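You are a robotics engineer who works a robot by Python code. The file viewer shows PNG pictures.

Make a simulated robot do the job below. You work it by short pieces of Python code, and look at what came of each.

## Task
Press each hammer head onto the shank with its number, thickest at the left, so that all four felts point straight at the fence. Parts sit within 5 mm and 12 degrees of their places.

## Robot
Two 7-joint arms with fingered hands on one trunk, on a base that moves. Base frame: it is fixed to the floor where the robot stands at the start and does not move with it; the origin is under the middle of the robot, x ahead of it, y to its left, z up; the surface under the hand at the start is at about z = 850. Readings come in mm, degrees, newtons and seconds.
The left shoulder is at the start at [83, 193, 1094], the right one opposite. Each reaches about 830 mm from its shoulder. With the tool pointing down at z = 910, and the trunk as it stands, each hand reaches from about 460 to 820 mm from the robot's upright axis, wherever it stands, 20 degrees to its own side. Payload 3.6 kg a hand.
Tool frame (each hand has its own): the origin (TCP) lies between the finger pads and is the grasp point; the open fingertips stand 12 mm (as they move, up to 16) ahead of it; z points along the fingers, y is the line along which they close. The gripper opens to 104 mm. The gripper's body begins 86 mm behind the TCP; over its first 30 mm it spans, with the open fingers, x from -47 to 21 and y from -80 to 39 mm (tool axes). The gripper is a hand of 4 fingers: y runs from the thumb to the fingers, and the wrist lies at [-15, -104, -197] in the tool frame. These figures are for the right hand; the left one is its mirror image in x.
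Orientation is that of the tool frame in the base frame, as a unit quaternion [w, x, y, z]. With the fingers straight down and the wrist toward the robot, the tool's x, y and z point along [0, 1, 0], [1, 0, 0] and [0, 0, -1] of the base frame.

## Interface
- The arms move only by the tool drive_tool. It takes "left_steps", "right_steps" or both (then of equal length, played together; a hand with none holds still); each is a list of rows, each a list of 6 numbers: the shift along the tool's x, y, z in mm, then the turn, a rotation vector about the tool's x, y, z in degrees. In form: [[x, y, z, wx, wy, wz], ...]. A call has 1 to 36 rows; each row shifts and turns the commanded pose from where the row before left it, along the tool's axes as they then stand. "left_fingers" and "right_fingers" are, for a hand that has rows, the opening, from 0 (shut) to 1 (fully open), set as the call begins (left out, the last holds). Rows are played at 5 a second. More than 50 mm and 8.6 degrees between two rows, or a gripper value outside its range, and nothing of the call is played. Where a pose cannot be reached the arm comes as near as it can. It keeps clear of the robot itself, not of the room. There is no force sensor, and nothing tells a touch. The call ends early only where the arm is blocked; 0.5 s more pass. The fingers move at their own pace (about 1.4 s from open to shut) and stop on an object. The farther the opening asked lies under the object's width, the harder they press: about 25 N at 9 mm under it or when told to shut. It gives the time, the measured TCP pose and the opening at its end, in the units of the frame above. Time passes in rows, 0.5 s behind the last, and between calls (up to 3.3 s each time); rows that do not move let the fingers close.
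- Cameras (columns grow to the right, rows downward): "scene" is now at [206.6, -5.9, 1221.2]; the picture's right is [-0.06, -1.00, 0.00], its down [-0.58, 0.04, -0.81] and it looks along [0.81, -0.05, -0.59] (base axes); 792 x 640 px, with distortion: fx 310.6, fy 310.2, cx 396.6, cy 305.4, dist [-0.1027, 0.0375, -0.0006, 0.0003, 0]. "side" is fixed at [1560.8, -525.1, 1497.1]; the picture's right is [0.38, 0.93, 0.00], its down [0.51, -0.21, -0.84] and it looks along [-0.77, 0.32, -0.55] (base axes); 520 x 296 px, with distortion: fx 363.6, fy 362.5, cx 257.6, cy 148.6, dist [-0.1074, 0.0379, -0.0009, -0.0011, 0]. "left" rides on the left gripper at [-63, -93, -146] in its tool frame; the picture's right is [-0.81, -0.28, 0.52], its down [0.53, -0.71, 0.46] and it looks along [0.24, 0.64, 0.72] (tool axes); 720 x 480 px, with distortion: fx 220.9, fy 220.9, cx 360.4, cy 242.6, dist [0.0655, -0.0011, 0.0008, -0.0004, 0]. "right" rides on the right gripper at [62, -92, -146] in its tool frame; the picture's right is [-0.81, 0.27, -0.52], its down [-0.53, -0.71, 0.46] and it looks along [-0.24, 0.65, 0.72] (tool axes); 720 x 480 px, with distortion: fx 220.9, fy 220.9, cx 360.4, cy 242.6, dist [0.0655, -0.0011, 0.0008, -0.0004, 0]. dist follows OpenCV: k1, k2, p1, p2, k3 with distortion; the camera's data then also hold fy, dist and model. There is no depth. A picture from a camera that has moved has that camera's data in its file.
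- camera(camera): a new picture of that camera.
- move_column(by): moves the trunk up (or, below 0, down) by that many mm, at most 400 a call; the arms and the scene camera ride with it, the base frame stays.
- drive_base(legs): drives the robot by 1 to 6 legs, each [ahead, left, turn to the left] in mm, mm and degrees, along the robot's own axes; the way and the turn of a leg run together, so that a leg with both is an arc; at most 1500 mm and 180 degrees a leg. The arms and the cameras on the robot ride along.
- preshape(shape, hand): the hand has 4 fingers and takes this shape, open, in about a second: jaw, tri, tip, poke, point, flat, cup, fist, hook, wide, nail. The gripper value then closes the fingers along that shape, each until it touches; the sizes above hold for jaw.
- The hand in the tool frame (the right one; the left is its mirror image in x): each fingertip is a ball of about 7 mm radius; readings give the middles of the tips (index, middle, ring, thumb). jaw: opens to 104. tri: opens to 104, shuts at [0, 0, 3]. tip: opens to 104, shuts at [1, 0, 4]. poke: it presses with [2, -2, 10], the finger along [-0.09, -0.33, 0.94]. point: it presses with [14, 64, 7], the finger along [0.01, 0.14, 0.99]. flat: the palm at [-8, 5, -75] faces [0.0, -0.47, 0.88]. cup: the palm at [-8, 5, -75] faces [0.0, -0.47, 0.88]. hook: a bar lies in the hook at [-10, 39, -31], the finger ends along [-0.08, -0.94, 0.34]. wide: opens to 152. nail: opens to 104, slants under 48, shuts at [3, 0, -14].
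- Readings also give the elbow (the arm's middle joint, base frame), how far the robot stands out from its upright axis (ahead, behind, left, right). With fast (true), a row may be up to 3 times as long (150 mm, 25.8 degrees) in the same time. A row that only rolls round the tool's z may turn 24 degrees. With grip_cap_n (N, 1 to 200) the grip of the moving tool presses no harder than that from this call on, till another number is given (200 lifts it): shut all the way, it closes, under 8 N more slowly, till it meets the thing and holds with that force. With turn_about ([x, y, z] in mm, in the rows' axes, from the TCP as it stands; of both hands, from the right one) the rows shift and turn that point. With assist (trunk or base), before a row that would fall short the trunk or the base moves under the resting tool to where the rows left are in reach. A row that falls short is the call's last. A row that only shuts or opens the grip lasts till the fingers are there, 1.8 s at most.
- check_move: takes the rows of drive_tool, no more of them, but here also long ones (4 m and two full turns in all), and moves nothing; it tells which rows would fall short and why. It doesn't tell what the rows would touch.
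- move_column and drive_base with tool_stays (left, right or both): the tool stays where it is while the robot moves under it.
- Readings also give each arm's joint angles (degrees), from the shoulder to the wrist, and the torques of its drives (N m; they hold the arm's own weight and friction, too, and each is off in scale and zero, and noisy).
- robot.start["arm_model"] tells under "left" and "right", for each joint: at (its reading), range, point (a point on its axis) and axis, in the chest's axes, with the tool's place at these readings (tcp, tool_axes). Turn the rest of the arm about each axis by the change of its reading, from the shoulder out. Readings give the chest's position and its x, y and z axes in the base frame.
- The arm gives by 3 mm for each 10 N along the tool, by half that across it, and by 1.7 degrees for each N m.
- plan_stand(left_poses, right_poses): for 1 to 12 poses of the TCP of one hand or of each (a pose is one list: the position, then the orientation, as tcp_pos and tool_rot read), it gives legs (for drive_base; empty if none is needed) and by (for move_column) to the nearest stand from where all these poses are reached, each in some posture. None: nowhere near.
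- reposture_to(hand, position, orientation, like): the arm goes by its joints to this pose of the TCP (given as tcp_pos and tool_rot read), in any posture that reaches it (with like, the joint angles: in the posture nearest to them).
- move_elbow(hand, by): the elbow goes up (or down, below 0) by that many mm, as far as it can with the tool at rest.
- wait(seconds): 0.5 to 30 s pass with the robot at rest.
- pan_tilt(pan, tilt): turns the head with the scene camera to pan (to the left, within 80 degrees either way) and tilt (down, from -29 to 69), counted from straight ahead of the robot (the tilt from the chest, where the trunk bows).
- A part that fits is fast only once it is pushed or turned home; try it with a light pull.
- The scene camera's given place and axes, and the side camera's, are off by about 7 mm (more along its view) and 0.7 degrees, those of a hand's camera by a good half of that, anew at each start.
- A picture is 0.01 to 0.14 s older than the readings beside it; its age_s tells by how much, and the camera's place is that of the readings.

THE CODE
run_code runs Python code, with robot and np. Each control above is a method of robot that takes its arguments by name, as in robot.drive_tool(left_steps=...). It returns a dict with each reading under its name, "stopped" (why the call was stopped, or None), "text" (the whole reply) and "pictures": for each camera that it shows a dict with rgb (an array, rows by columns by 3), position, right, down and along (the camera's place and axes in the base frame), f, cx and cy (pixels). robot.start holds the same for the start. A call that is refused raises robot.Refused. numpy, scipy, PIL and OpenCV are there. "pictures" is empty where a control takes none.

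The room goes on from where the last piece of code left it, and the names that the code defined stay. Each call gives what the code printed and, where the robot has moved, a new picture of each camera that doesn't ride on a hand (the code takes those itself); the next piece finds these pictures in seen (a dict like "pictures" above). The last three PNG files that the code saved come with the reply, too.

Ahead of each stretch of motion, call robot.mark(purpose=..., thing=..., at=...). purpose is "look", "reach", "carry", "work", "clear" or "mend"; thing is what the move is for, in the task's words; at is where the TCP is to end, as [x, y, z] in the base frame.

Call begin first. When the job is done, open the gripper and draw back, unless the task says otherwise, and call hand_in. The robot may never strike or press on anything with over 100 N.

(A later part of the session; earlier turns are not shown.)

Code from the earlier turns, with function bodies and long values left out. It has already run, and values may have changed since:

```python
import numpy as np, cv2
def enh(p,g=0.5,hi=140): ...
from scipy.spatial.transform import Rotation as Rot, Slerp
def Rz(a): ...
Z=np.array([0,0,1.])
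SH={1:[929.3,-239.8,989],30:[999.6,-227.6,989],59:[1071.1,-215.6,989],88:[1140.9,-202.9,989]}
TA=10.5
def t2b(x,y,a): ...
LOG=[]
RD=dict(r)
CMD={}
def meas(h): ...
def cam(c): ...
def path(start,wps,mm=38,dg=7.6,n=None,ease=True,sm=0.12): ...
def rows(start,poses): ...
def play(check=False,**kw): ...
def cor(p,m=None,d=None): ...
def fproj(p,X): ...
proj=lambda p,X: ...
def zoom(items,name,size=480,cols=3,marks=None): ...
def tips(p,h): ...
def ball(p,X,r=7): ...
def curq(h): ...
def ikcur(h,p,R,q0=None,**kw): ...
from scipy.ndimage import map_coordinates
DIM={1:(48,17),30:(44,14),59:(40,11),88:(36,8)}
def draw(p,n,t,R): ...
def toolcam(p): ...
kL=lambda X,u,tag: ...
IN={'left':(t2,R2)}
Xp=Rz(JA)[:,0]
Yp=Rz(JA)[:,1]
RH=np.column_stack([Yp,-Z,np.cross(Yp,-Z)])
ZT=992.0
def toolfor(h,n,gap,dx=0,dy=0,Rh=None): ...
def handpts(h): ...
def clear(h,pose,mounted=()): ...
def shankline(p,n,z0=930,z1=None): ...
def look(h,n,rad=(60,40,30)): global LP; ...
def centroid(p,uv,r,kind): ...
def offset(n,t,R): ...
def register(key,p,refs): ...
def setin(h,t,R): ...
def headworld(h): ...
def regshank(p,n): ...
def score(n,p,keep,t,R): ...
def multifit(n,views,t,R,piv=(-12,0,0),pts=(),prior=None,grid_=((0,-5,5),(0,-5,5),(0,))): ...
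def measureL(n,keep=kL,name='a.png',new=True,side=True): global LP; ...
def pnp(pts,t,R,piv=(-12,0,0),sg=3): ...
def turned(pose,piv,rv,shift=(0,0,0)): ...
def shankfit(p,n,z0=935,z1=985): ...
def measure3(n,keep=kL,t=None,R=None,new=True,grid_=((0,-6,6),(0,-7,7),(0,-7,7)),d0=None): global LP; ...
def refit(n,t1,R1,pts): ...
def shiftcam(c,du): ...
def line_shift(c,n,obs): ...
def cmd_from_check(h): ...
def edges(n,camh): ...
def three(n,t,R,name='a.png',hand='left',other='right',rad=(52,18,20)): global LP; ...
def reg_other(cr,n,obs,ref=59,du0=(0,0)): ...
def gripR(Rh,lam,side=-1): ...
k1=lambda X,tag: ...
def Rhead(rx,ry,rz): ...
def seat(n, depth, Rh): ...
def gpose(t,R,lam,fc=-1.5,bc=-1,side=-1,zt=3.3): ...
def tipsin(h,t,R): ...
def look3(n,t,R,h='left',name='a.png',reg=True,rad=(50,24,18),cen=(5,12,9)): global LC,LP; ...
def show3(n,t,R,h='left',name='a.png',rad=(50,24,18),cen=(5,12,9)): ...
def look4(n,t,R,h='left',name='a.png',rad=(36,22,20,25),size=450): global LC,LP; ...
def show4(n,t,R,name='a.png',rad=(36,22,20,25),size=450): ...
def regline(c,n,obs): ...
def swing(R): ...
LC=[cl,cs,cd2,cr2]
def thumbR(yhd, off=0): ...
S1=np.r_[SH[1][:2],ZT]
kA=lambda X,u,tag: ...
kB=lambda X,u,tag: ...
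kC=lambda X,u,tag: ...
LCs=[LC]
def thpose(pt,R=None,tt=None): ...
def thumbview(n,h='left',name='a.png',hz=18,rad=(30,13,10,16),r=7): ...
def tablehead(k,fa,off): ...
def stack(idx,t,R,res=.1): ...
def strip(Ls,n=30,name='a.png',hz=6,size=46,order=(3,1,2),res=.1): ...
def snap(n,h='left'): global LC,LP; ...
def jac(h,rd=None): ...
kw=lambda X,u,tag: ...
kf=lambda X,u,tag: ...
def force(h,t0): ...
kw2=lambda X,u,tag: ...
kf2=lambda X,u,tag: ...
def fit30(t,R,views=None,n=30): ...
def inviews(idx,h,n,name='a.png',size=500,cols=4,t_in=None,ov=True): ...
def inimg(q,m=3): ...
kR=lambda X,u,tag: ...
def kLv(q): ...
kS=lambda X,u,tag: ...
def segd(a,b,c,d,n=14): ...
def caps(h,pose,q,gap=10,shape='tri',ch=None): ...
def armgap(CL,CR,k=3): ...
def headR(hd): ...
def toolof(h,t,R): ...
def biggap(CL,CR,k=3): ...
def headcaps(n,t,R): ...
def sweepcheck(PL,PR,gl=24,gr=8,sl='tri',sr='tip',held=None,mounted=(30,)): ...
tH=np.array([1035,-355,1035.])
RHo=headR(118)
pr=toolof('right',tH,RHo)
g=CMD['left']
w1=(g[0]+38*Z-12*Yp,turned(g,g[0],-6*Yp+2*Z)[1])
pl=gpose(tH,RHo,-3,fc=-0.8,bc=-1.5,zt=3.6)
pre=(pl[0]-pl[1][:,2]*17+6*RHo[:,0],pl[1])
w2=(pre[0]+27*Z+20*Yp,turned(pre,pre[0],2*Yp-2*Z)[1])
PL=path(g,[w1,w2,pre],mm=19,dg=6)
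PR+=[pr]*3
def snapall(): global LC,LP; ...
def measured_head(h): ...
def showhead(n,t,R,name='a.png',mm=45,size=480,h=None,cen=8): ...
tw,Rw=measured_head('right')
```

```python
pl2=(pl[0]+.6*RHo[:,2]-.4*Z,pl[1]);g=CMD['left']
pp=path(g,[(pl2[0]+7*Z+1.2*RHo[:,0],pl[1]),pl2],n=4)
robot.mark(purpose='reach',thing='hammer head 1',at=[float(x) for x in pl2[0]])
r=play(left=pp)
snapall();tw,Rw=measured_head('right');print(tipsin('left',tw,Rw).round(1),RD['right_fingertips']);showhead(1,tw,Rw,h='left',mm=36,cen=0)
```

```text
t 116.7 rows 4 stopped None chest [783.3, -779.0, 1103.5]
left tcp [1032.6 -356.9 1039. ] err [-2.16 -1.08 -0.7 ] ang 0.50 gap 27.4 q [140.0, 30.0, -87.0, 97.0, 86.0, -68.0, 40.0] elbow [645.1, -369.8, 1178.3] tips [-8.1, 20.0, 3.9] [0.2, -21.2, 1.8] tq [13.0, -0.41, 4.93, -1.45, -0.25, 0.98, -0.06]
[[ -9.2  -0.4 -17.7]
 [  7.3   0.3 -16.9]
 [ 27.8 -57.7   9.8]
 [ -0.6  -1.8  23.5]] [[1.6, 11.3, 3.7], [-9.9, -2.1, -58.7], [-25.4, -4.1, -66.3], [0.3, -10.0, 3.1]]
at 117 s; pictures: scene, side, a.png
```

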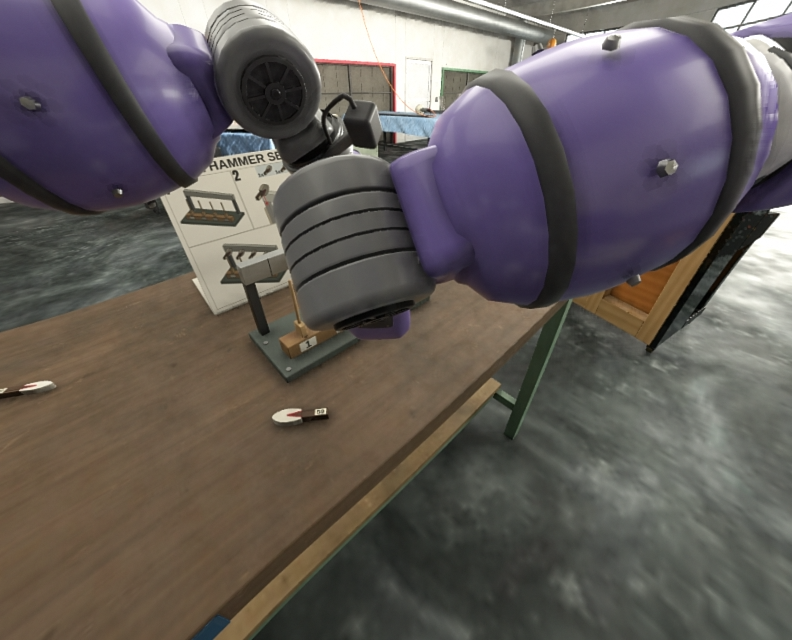

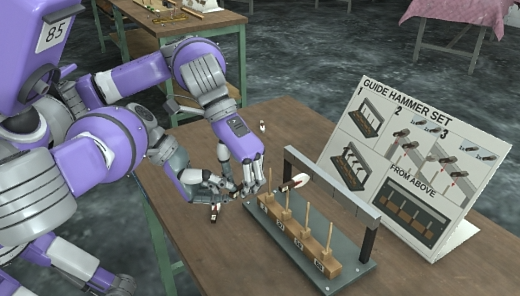

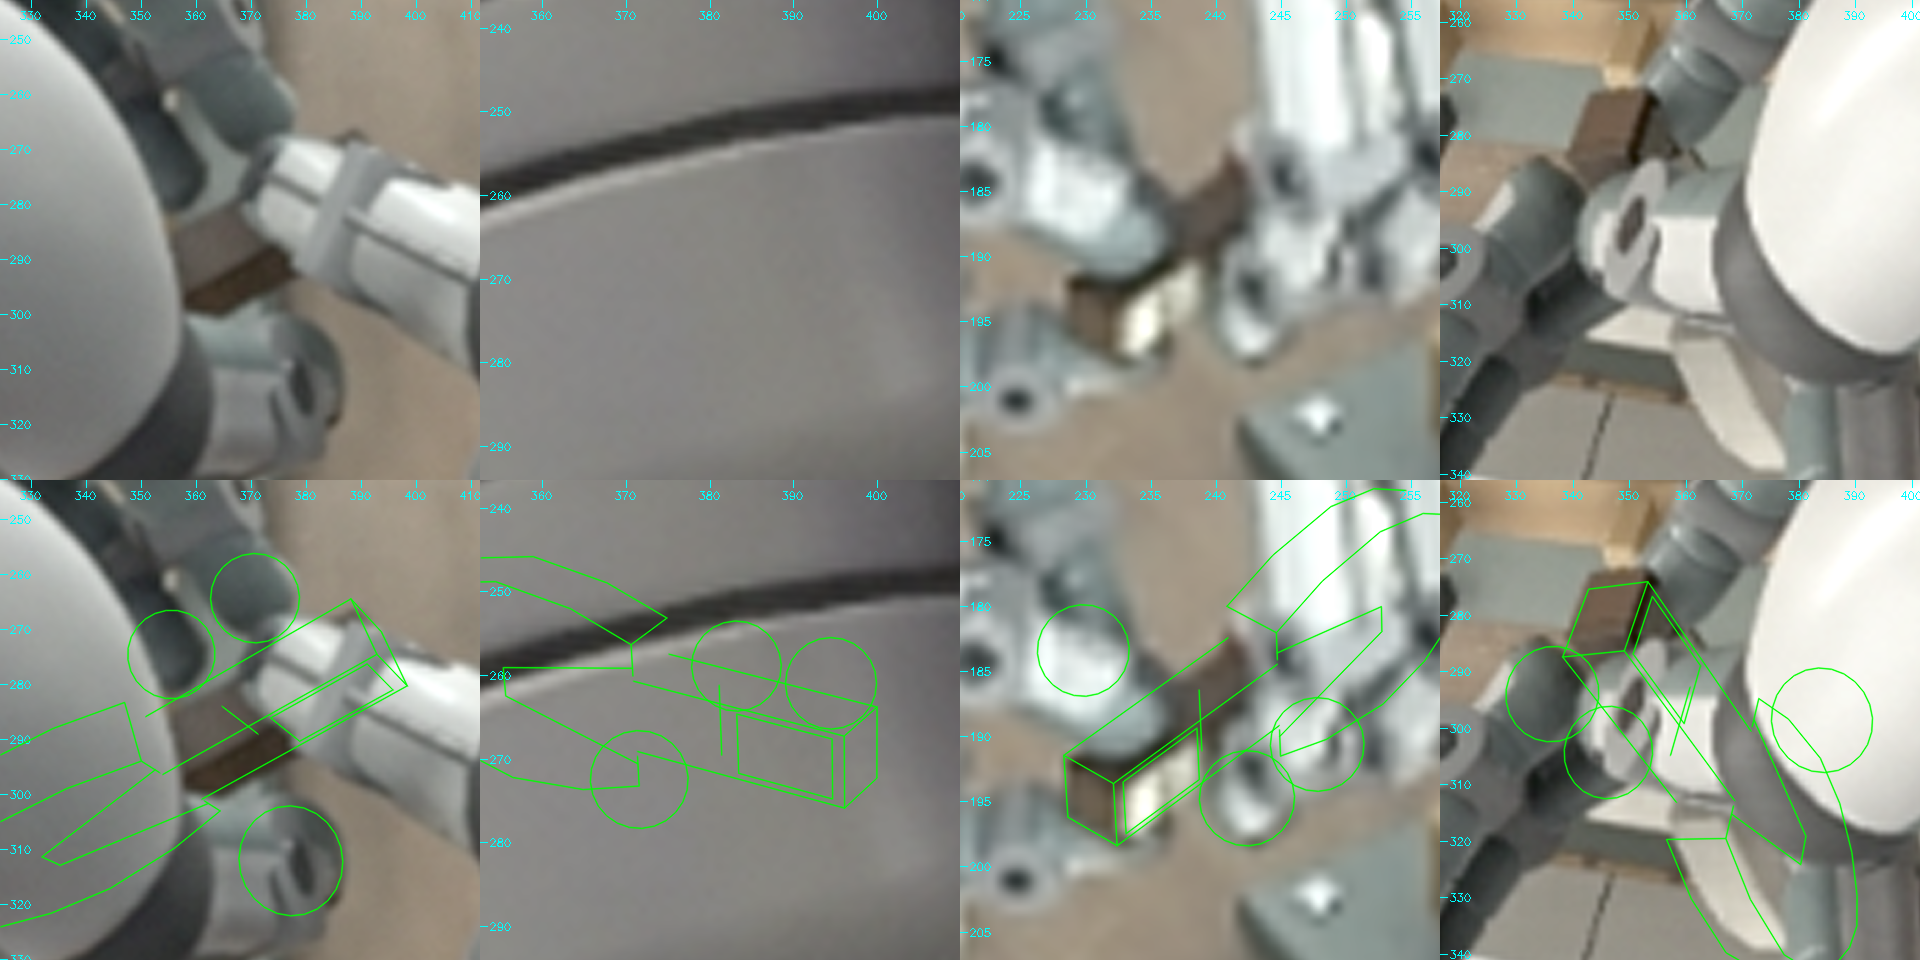

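```python
g=CMD['left'];a=(g[0]-1.0*RHo[:,2]+.6*Z,g[1])
r=play(left=[a,a,a],left_fingers=0.0,grip_cap_n=12)
print(RD['left_fingertips'])
snapall();tw,Rw=measured_head('right');print(tipsin('left',tw,Rw).round(1),RD['right_fingertips'],RD['right_finger_gap']);showhead(1,tw,Rw,h='left',mm=36,cen=0)
```

```text
t 117.7 rows 3 stopped None chest [783.3, -779.0, 1103.5]
left tcp [1034.6 -355.5 1041.6] err [-1.04 -0.15  1.3 ] ang 0.50 gap 8.0 q [140.0, 30.0, -87.0, 97.0, 86.0, -68.0, 40.0] elbow [646.3, -371.4, 1178.5] tips [-9.0, 10.2, 4.1] [0.2, -13.8, 2.7] tq [13.4, -2.0, 4.62, -1.73, 0.11, 0.72, -0.12]
[[-9.0, 10.2, 4.1], [8.7, 7.8, 3.3], [25.6, -7.3, -55.5], [0.2, -13.8, 2.7]]
[[ -9.6  -2.8 -10.6]
 [  8.1  -2.7  -8.3]
 [ 28.1 -60.5   7. ]
 [ -0.3  -3.6  13.4]] [[1.6, 11.3, 3.7], [-9.9, -2.1, -58.7], [-25.4, -4.1, -66.3], [1.3, -10.1, 2.3]] 7.7
at 118 s; pictures: scene, side, a.png
```

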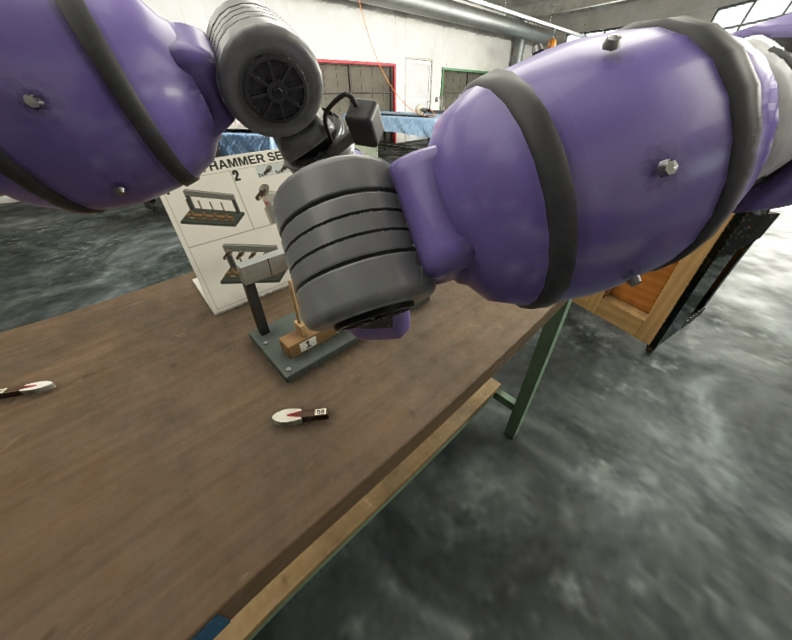

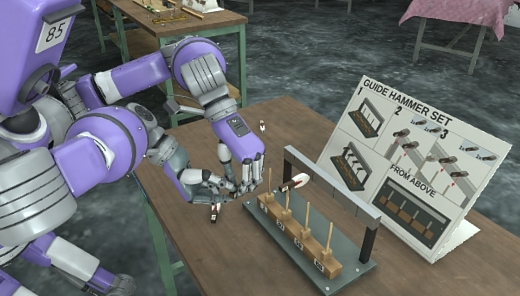

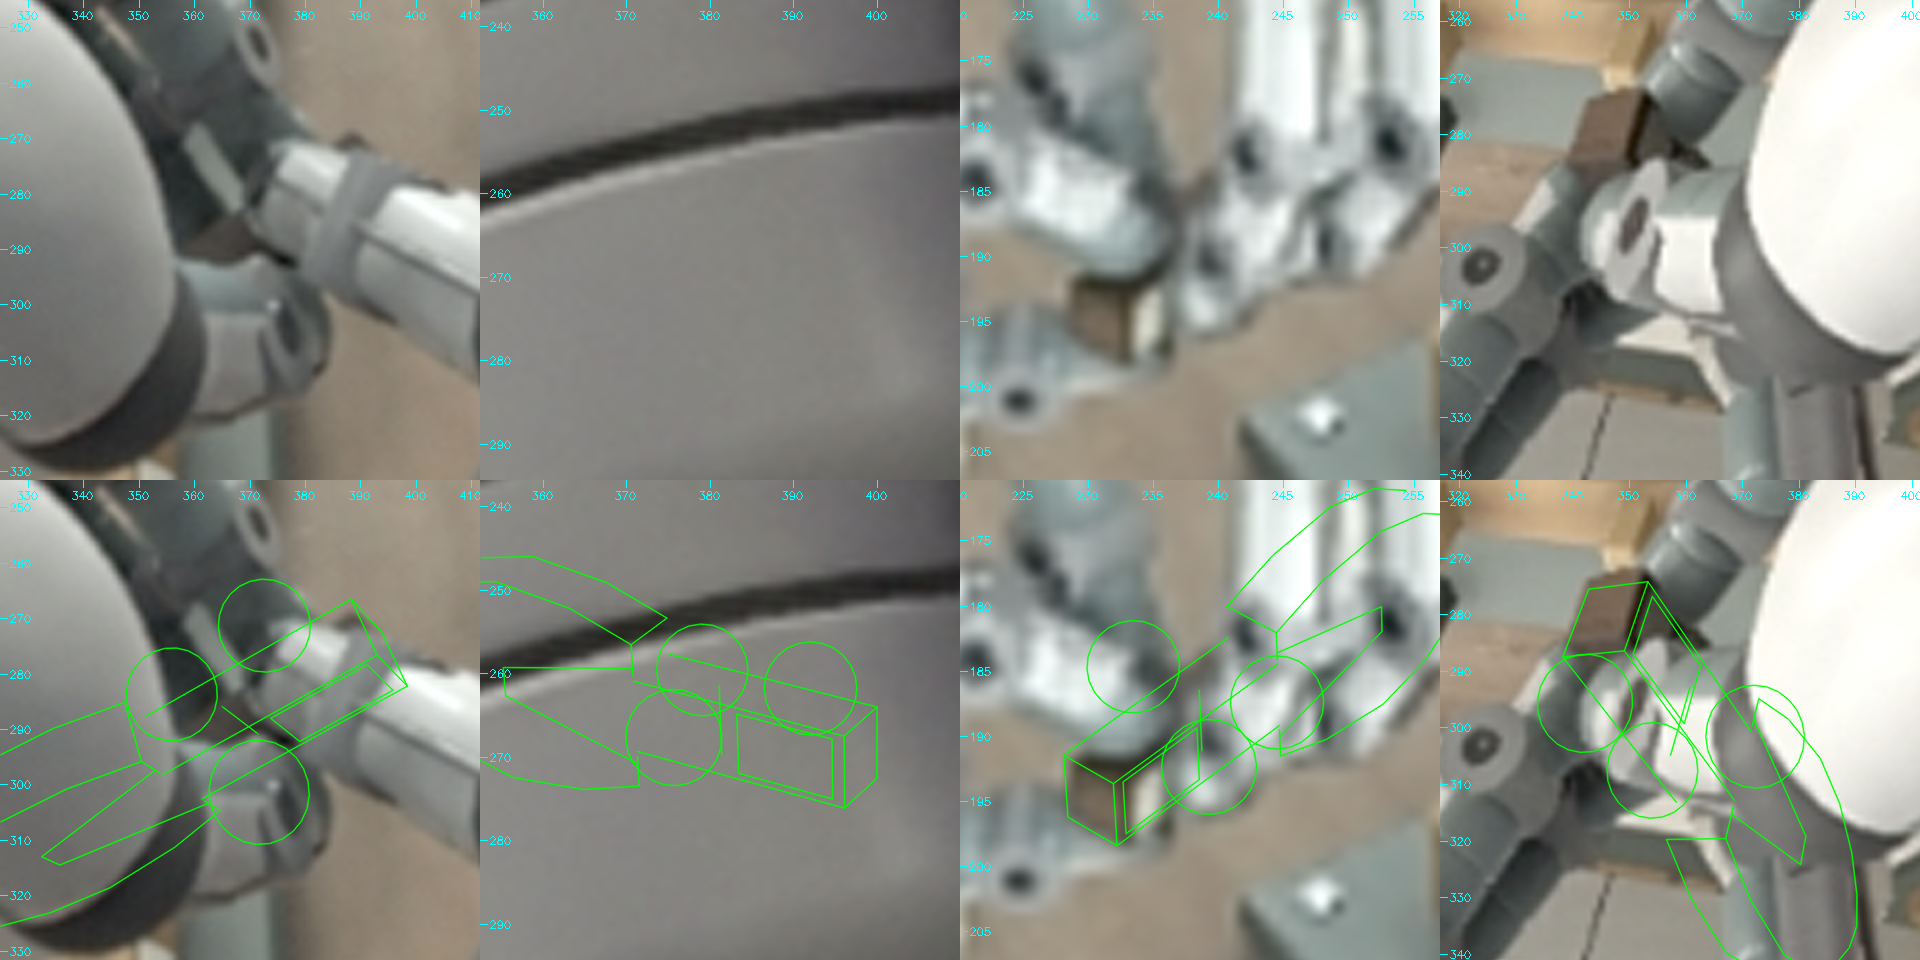

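```python
Lp=LCs[-2];Ln=LCs[-1]
zoom([(enh(Lp[0],.6,200),(372,288),26),(enh(Ln[0],.6,200),(372,288),26),(enh(LCs[-1][2],.6,220),(237,190),14),(enh(Lp[3],.7,255),(360,305),40),(enh(Ln[3],.7,255),(360,305),40),(enh(cor(LOG[136]),.6,200),(372,288),26)],'a.png',620,3)
```

```text
at 118 s; pictures: a.png
```

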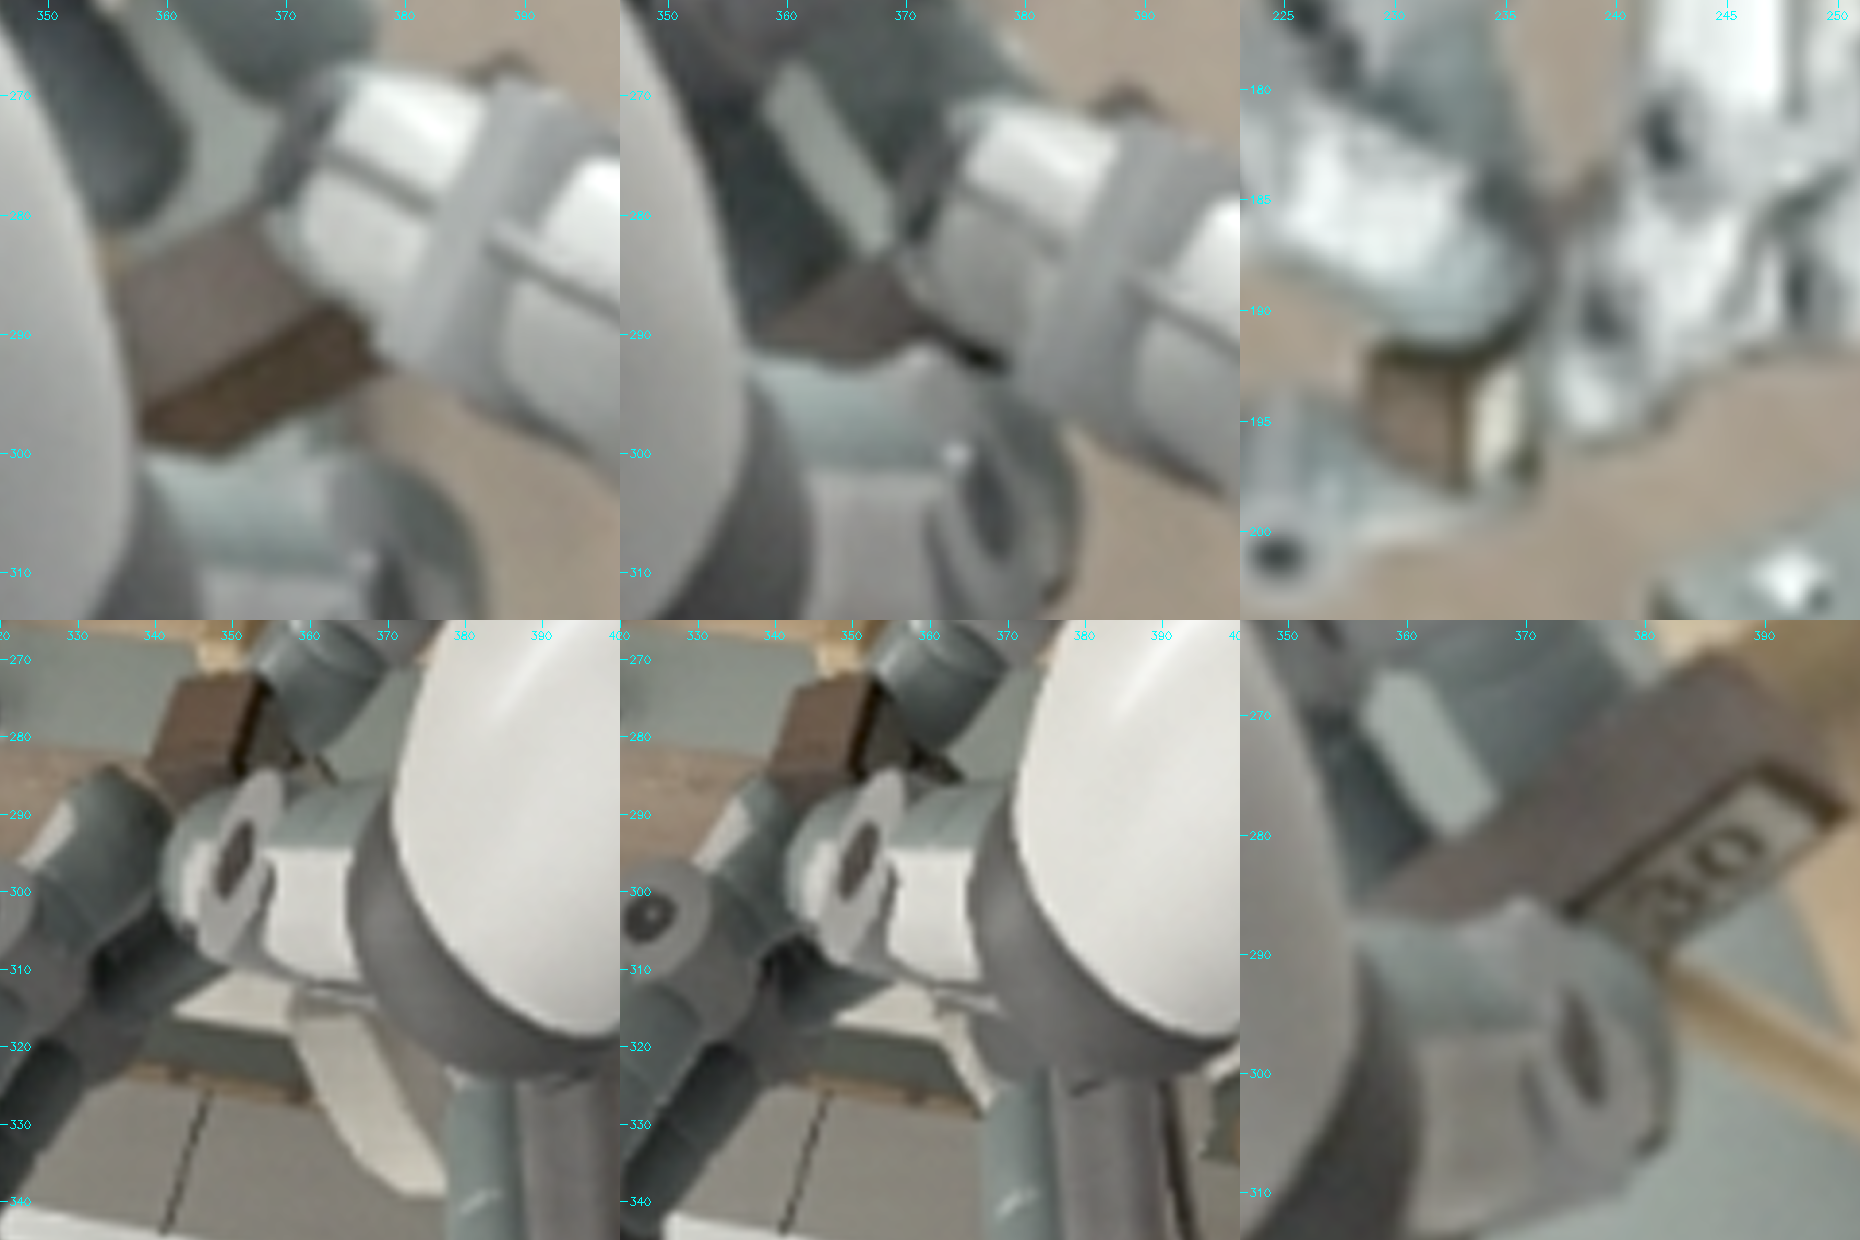

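```python
Rl=gripR(RH,0).T@RH
p,R=CMD['left'];Ri=R.T@RHo;IN['left']=(R.T@(tH-p)+np.array([0,-1.0,0]),Ri);print(IN['left'][0],np.degrees(Rot.from_matrix(Rl.T@Ri).as_rotvec()))
def T3(x,y,z): return np.r_[t2b(x,y,0)[:2],z]
def above(h,n,gap,dx=0,dy=0,Rh=None):
    Rh=RH if Rh is None else Rh
    return toolof(h,seat(n,-gap,Rh)+dx*Xp+dy*Yp,Rh)
hv=above('left',1,13)
gl=CMD['left'];gr=CMD['right']
for tp,hd in (((640,40),62),((650,60),58),((660,50),55)):
    Rr=Rz(hd+TA-np.degrees(np.arctan2(gr[1][1,2],gr[1][0,2])))@gr[1];er=(T3(*tp,1035),Rr)
    q=toolcam(LP[3]);print(tp,hd,proj(q,Rr.T@(S1-er[0])).round(),ikcur('right',*er)[0].round(),'wrist px',proj(LC[1],er[0]+Rr@[-15,-104,-197]).round())
print(proj(LC[1],gr[0]+gr[1]@[-15,-104,-197]).round(),proj(LC[1],S1).round())
```

```text
[ 0.89 -1.4   5.26] [-0. -0. -3.]
(640, 40) 62 [[411. 349.]] [131.  41. -84. 137.  54. -88. -96.] wrist px [[554. 270.]]
(650, 60) 58 [[431. 347.]] [132.  37. -86. 131.  53. -89. -94.] wrist px [[500. 251.]]
(660, 50) 55 [[445. 352.]] [133.  38. -87. 132.  54. -91. -92.] wrist px [[509. 252.]]
[[357. 248.]] [[290. 280.]]
at 118 s; pictures: none, as the robot has not moved
```

```python
Rr=Rz(60+TA-np.degrees(np.arctan2(gr[1][1,2],gr[1][0,2])))@gr[1];er=(T3(645,40,1035),Rr)
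bk=(gr[0]-gr[1][:,2]*22,gr[1])
PR=[gr]+path(gr,[bk,er],n=6)
PL=[gl]*4+path(gl,[(hv[0]+14*Z-16*Yp+8*Xp,turned(hv,hv[0],3*Z)[1]),hv],mm=24,dg=5)
PR+=[er]*(len(PL)-len(PR))
sweepcheck(PL,PR,gl=8,gr=18,held=('left',1));play(left=PL,right=PR,check=True)
```

```text
L[1036. -355. 1040.] R[1036. -372. 1035.] e0/0 m38/21 arms [(2, 'thumb', 'thumb')] env [(91, 'f1b', '30wood')] [(110, 'f0b', '30wood')] head [(2, 'f0b', 'wood')] [(58, '30wood', 'feltD')]
L[1036. -355. 1040.] R[1031. -379. 1036.] e0/0 m36/19 arms [(2, 'thumb', 'thumb')] env [(91, 'f1b', '30wood')] [(116, 'f0b', '30wood')] head [(5, 'f0b', 'wood')] [(58, '30wood', 'feltD')]
L[1036. -355. 1040.] R[1029. -391. 1037.] e0/0 m35/17 arms [(11, 'thumb', 'thumb')] env [(91, 'f1b', '30wood')] [(128, 'f0b', '30wood')] head [(11, 'f0b', 'wood')] [(58, '30wood', 'feltD')]
L[1036. -355. 1040.] R[1038. -399. 1036.] e0/0 m35/14 arms [(22, 'thumb', 'thumb')] env [(91, 'f1b', '30wood')] [(136, 'f0b', '30wood')] head [(14, 'f0b', 'wood')] [(58, '30wood', 'feltD')]
L[1028. -347. 1039.] R[1049. -406. 1036.] e0/0 m35/11 arms [(41, 'f0b', 'thumb')] env [(81, 'f1b', '30wood')] [(145, 'f0b', '30wood')] head [(30, 'thumb', 'wood')] [(50, '30wood', 'feltD')]
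L[1014. -330. 1038.] R[1060. -414. 1035.] e0/0 m36/8 arms [(68, 'f0b', 'thumb')] env [(65, 'f1b', '30wood')] [(155, 'f0b', '30wood')] head [(61, 'thumb', 'wood')] [(39, '30wood', 'feltD')]
L[1000. -314. 1036.] R[1065. -417. 1035.] e0/0 m36/7 arms [(92, 'f0b', 'thumb')] env [(51, 'f1b', '30wood')] [(159, 'f0b', '30wood')] head [(87, 'thumb', 'wood')] [(35, '30wood', 'feltD')]
L[ 986. -298. 1034.] R[1065. -417. 1035.] e0/0 m36/7 arms [(112, 'f0a', 'thumb')] env [(42, 'f1b', '30wood')] [(159, 'f0b', '30wood')] head [(109, 'f0b', 'wood')] [(32, 's1', 'feltD')]
L[ 972. -282. 1033.] R[1065. -417. 1035.] e0/0 m36/7 arms [(131, 'f0a', 'thumb')] env [(40, 'f1b', '30wood')] [(159, 'f0b', '30wood')] head [(130, 'thumb', 'wood')] [(24, 's1', 'feltD')]
L[ 959. -267. 1030.] R[1065. -417. 1035.] e0/0 m36/7 arms [(150, 'f0a', 'thumb')] env [(34, 'thumb', 's1')] [(159, 'f0b', '30wood')] head [(152, 'f0b', 'wood')] [(17, 's1', 'feltD')]
L[ 947. -252. 1022.] R[1065. -417. 1035.] e0/0 m36/7 arms [(167, 'f0a', 'thumb')] env [(21, 'thumb', 's1')] [(159, 'f0b', '30wood')] head [(171, 'f0b', 'wood')] [(11, 's1', 'feltD')]
L[ 942. -246. 1016.] R[1065. -417. 1035.] e0/0 m36/7 arms [(174, 'f0a', 'thumb')] env [(16, 'thumb', 's1')] [(159, 'f0b', '30wood')] head [(179, 'f0b', 'wood')] [(12, 'fence', 'felt')]
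every row is in reach
left fingertips at the last pose, as now bent (base frame): [[952.0, -254.0, 1013.0], [948.0, -236.0, 1012.0], [928.0, -221.0, 1071.0], [927.0, -249.0, 1013.0]]
right fingertips at the last pose, as now bent (base frame): [[1066.0, -415.0, 1024.0], [1036.0, -470.0, 1042.0], [1018.0, -471.0, 1045.0], [1066.0, -415.0, 1045.0]]
at 118 s; pictures: scene, side
```

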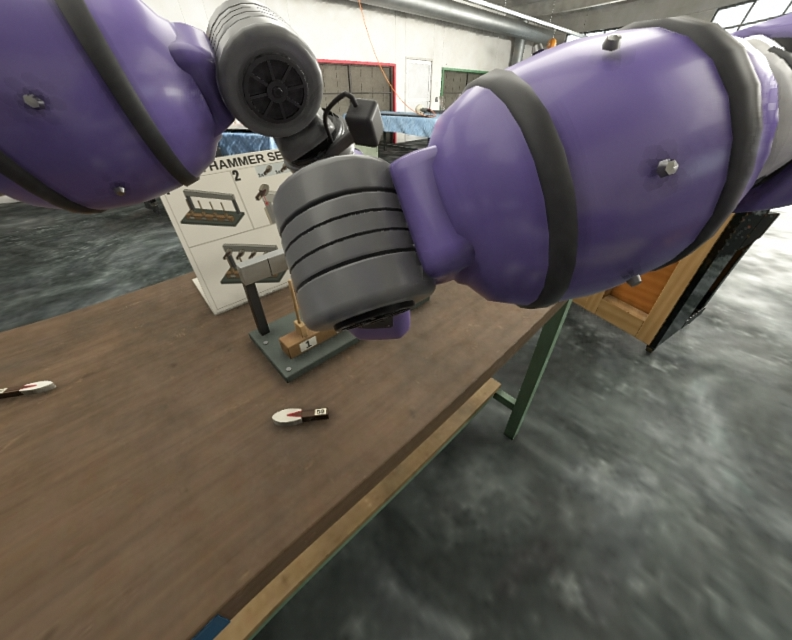

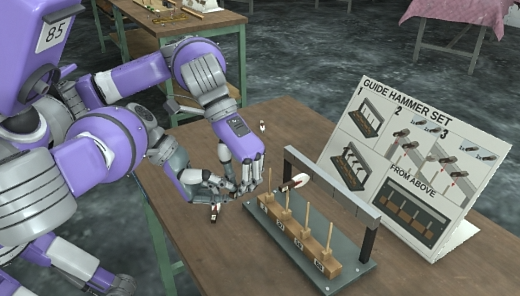

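```python
robot.mark(purpose='carry',thing='hammer head 1',at=[float(x) for x in hv[0]])
r=play(left=[gl]+PL,right=[gr]+PR,right_fingers=.18)
print(RD['left_fingertips'])
snapall();tw,Rw=measured_head('left');offset(1,tw,Rw);showhead(1,tw,Rw,mm=48,cen=10)
```

```text
t 121.5 rows 13 stopped None chest [782.5, -779.8, 1108.1]
left tcp [ 941.  -245.8 1016.8] err [-1.12  0.09  0.5 ] ang 0.71 gap 6.8 q [129.0, 43.0, -79.0, 82.0, 102.0, -69.0, -9.0] elbow [577.7, -363.5, 1132.9] tips [-8.3, 8.9, 3.9] [0.5, -13.7, 3.5] tq [14.0, -1.71, 4.87, -0.76, 0.36, 1.0, -0.14]
right tcp [1064.2 -416.6 1035.4] err [-0.41  0.23  0.4 ] ang 0.32 gap 17.3 q [150.0, 39.0, -105.0, 136.0, 57.0, -77.0, -85.0] elbow [1227.1, -740.5, 1213.4] tips [0.3, 15.9, 3.8] [0.1, -17.1, 3.6] tq [10.65, -0.65, 5.86, -0.94, -0.85, -0.2, 0.08]
[[-8.3, 8.9, 3.9], [8.1, 6.5, 3.7], [25.2, -3.9, -67.0], [0.5, -13.7, 3.5]]
mouth dX -0.95 dY 2.56 gap 13.49 | rot about X -0.2 Y -0.7 Z -0.1
at 122 s; pictures: scene, side, a.png
```

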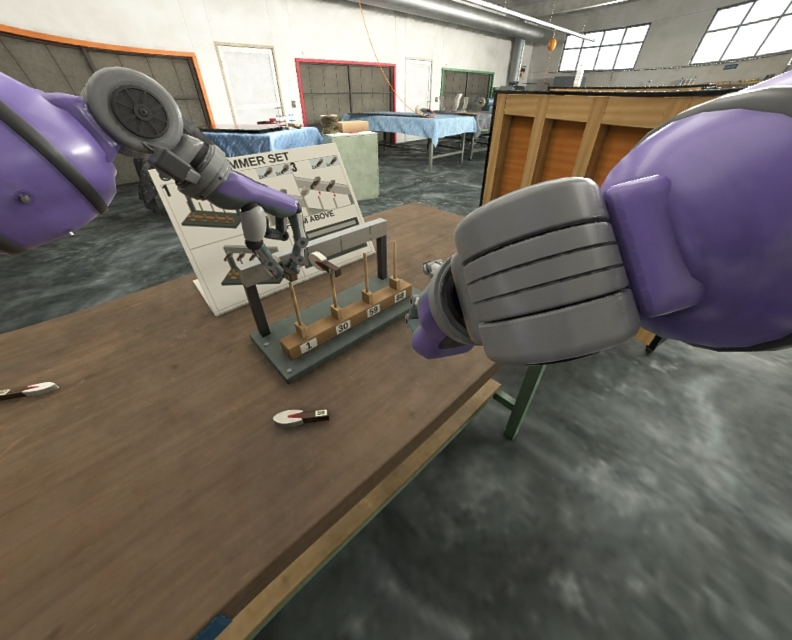

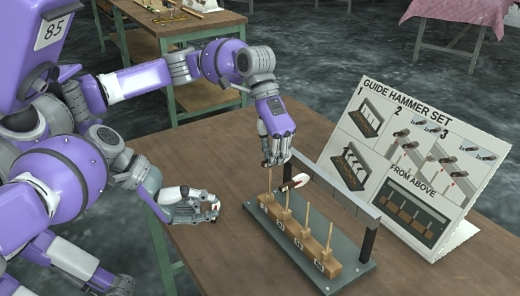

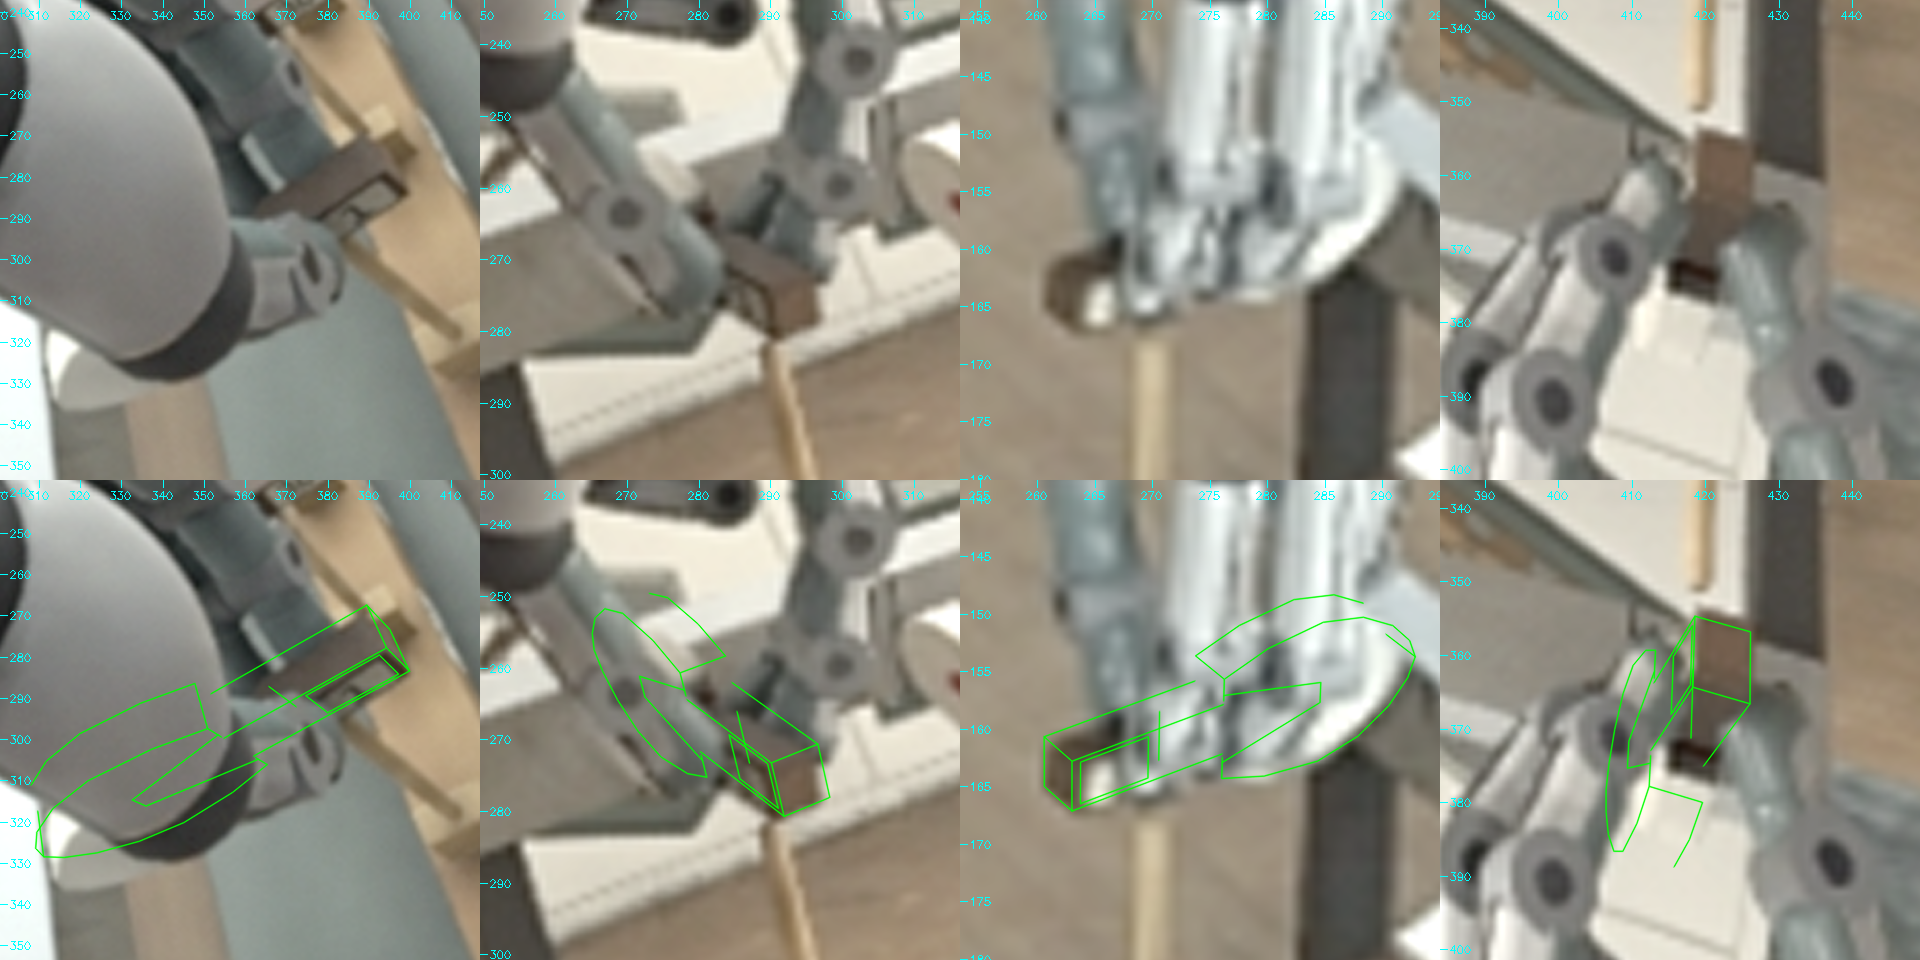

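```python
def regall(n,zr=(940,985)):
    out=[]
    for p,c in zip(LP,LC):
        S_=np.r_[SH[n][:2],ZT];img=cv2.GaussianBlur(p['rgb'].astype(np.float32),(0,0),.4);ch=(img[...,0]-img[...,2]);offs=[]
        for z in np.linspace(*zr,20):
            a,b=fproj(c,np.array([[*SH[n][:2],z],[*SH[n][:2],z+1]]));t=(b-a)/np.linalg.norm(b-a);nr=np.array([-t[1],t[0]])
            X=np.r_[SH[n][:2],z];d=X-c['position'];u=np.cross(d,Z);u/=np.linalg.norm(u);sc=abs((fproj(c,X+u)[0]-a)@nr)
            ds=np.linspace(-7,7,113)*sc;pts=a+ds[:,None]*nr
            pr=np.stack([map_coordinates(img[...,k],[pts[:,1],pts[:,0]],order=1) for k in range(3)],1);g=np.linalg.norm(pr[4:]-pr[:-4],axis=1);dd=ds[2:-2]
            w=int(round(5.6/14*112));sco=np.minimum(g[:-w],g[w:])*(ch[int(a[1]),int(a[0])]>20);j=np.argmax(sco)
            if sco[j]>5:
                e=[]
                for k in (j,j+w):
                    lo,hi=max(k-6,0),min(k+7,len(g));e.append((g[lo:hi]**3*dd[lo:hi]).sum()/(g[lo:hi]**3).sum())
                offs.append(np.r_[(e[0]+e[1])/2*nr,(e[1]-e[0])/sc])
        if len(offs)>=4:
            o=np.median(offs,0);print(p['name'],len(offs),o.round(2),np.std(offs,0).round(2));out.append(shiftcam(c,o[:2]))
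        else: print(p['name'],'no shank');out.append(c)
    return out
LC=regall(1)
def show4b(n,t,R,name='a.png',mm=(30,26,30,26),size=480,cen=-4):
    it=[]
    for c,m in zip(LC,mm):
        X=t+R@[cen,5,0];dep=(X-c['position'])@c['along']
        it.append((enh(c,.7,215),proj(c,X)[0],min(120,c['f']/dep*m)))
    zoom(it+[(a,b,c,draw(a,n,t,R)+shankline(a,n,930)) for a,b,c in it],name,size,4)
kT=lambda X,u,tag: X[0]<-11 and tag in('wood','woodfar')
kLt=lambda X,u,tag: (X[0]<-8 and tag in('wood','woodfar')) or (tag in('felt','feltfar') and X[0]>52)
kSd=lambda X,u,tag: (X[0]<-18 and tag in('wood','woodfar')) or (tag=='felt' and X[0]>35 and X[1]>-3)
t1,R1=multifit(1,[(LC[0],kLt),(LC[1],kT),(LC[2],kSd),(LC[3],kT)],tw,Rw,grid_=((0,-4,4),(0,4),(0,)))
offset(1,t1,R1);show4b(1,t1,R1)
```

```text
left 17 [ 0.47 -0.59  5.25] [0.73 0.91 0.4 ]
scene 19 [-0.43  0.1   4.97] [0.61 0.14 0.5 ]
side 20 [0.28 0.01 5.79] [0.19 0.   0.3 ]
right 20 [0.12 0.01 4.94] [0.72 0.03 0.09]
score 68.3 fit n [53, 20, 15, 20] rms 0.46 sd [0.13 0.16 0.21 0.41 1.29 0.28] shift [-0. -0.  0. -0. -0.  0.  0. -0.]
mouth dX -3.00 dY 3.34 gap 11.45 | rot about X -0.9 Y 3.9 Z 2.9
at 122 s; pictures: a.png
```

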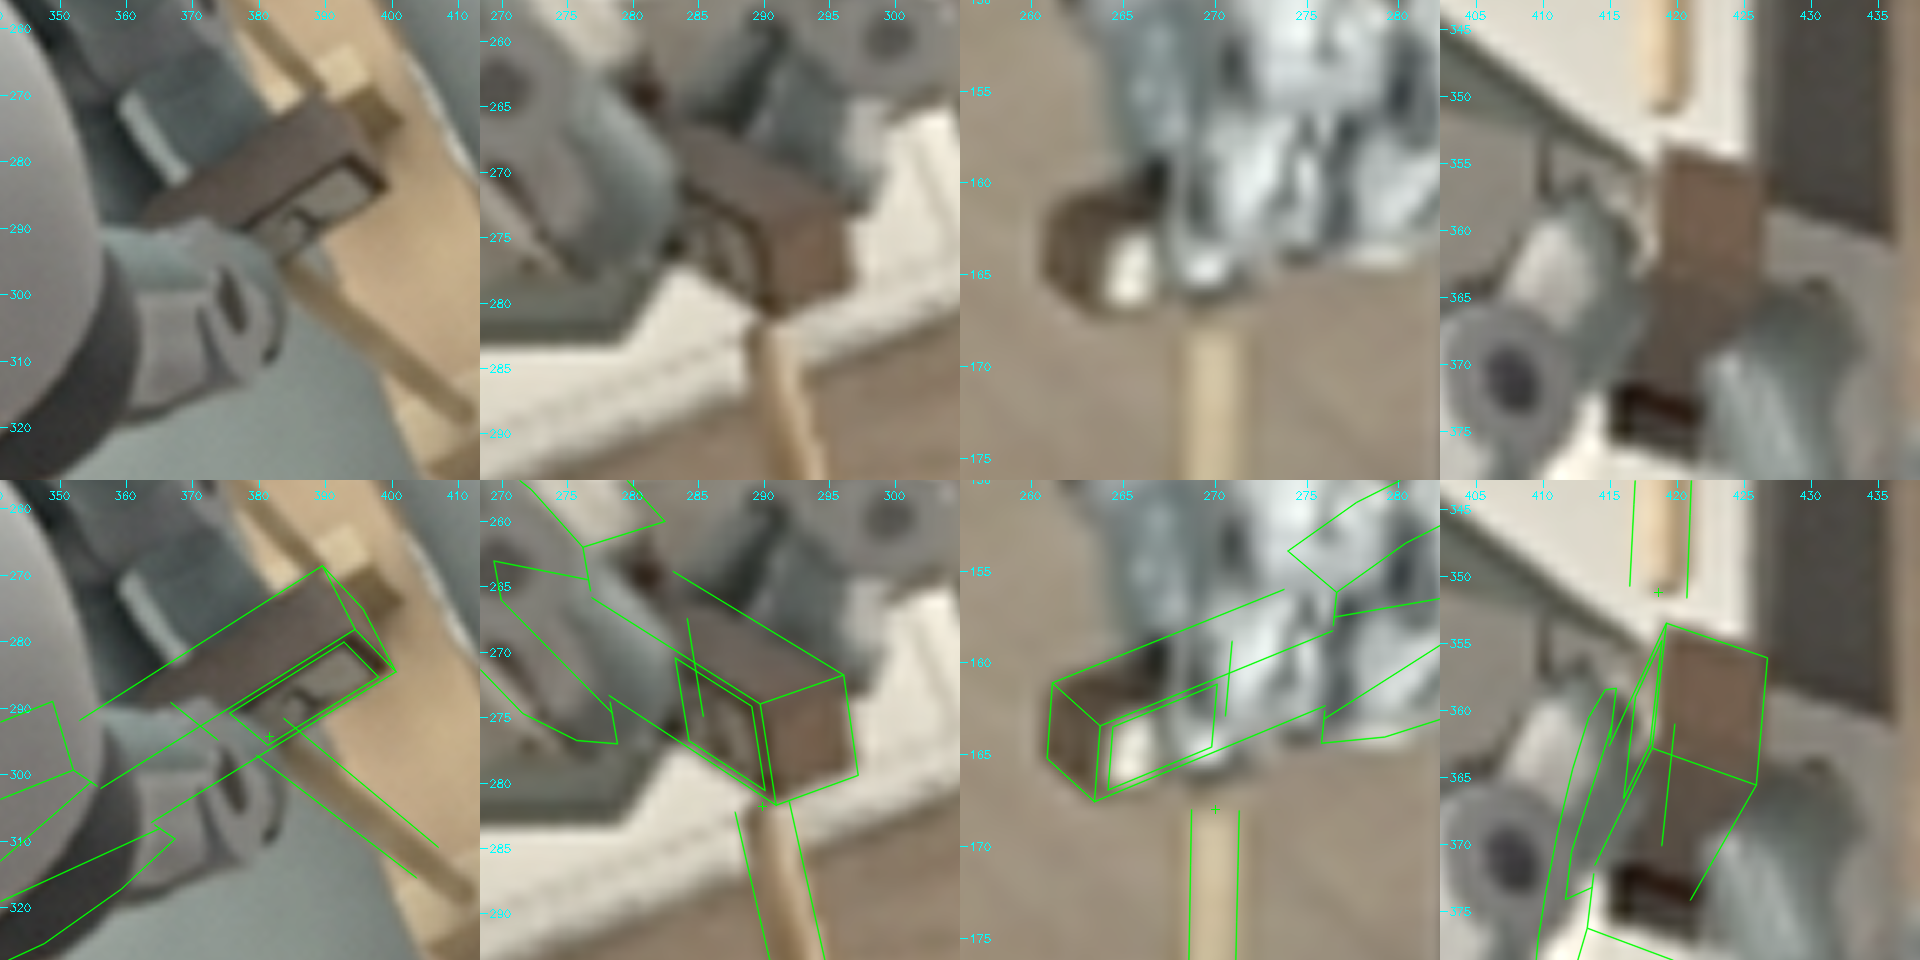

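```python
zoom([(enh(LC[0],.65,215),(382,285),24),(enh(LC[0],.9,255),(322,324),24),(enh(LC[1],.65,215),(287,270),16),(enh(LC[3],.75,255),(420,367),18),(enh(LC[2],.8,255),(277,160),19),(enh(LC[3],1.6,255),(418,380),18)],'a.png',640,3)
for c in LC: print(c['name'],c['cx']-cor(LP[LC.index(c)] if False else [p for p in LP if p['name']==c['name']][0])['cx']) if False else None
```

```text
at 122 s; pictures: a.png
```

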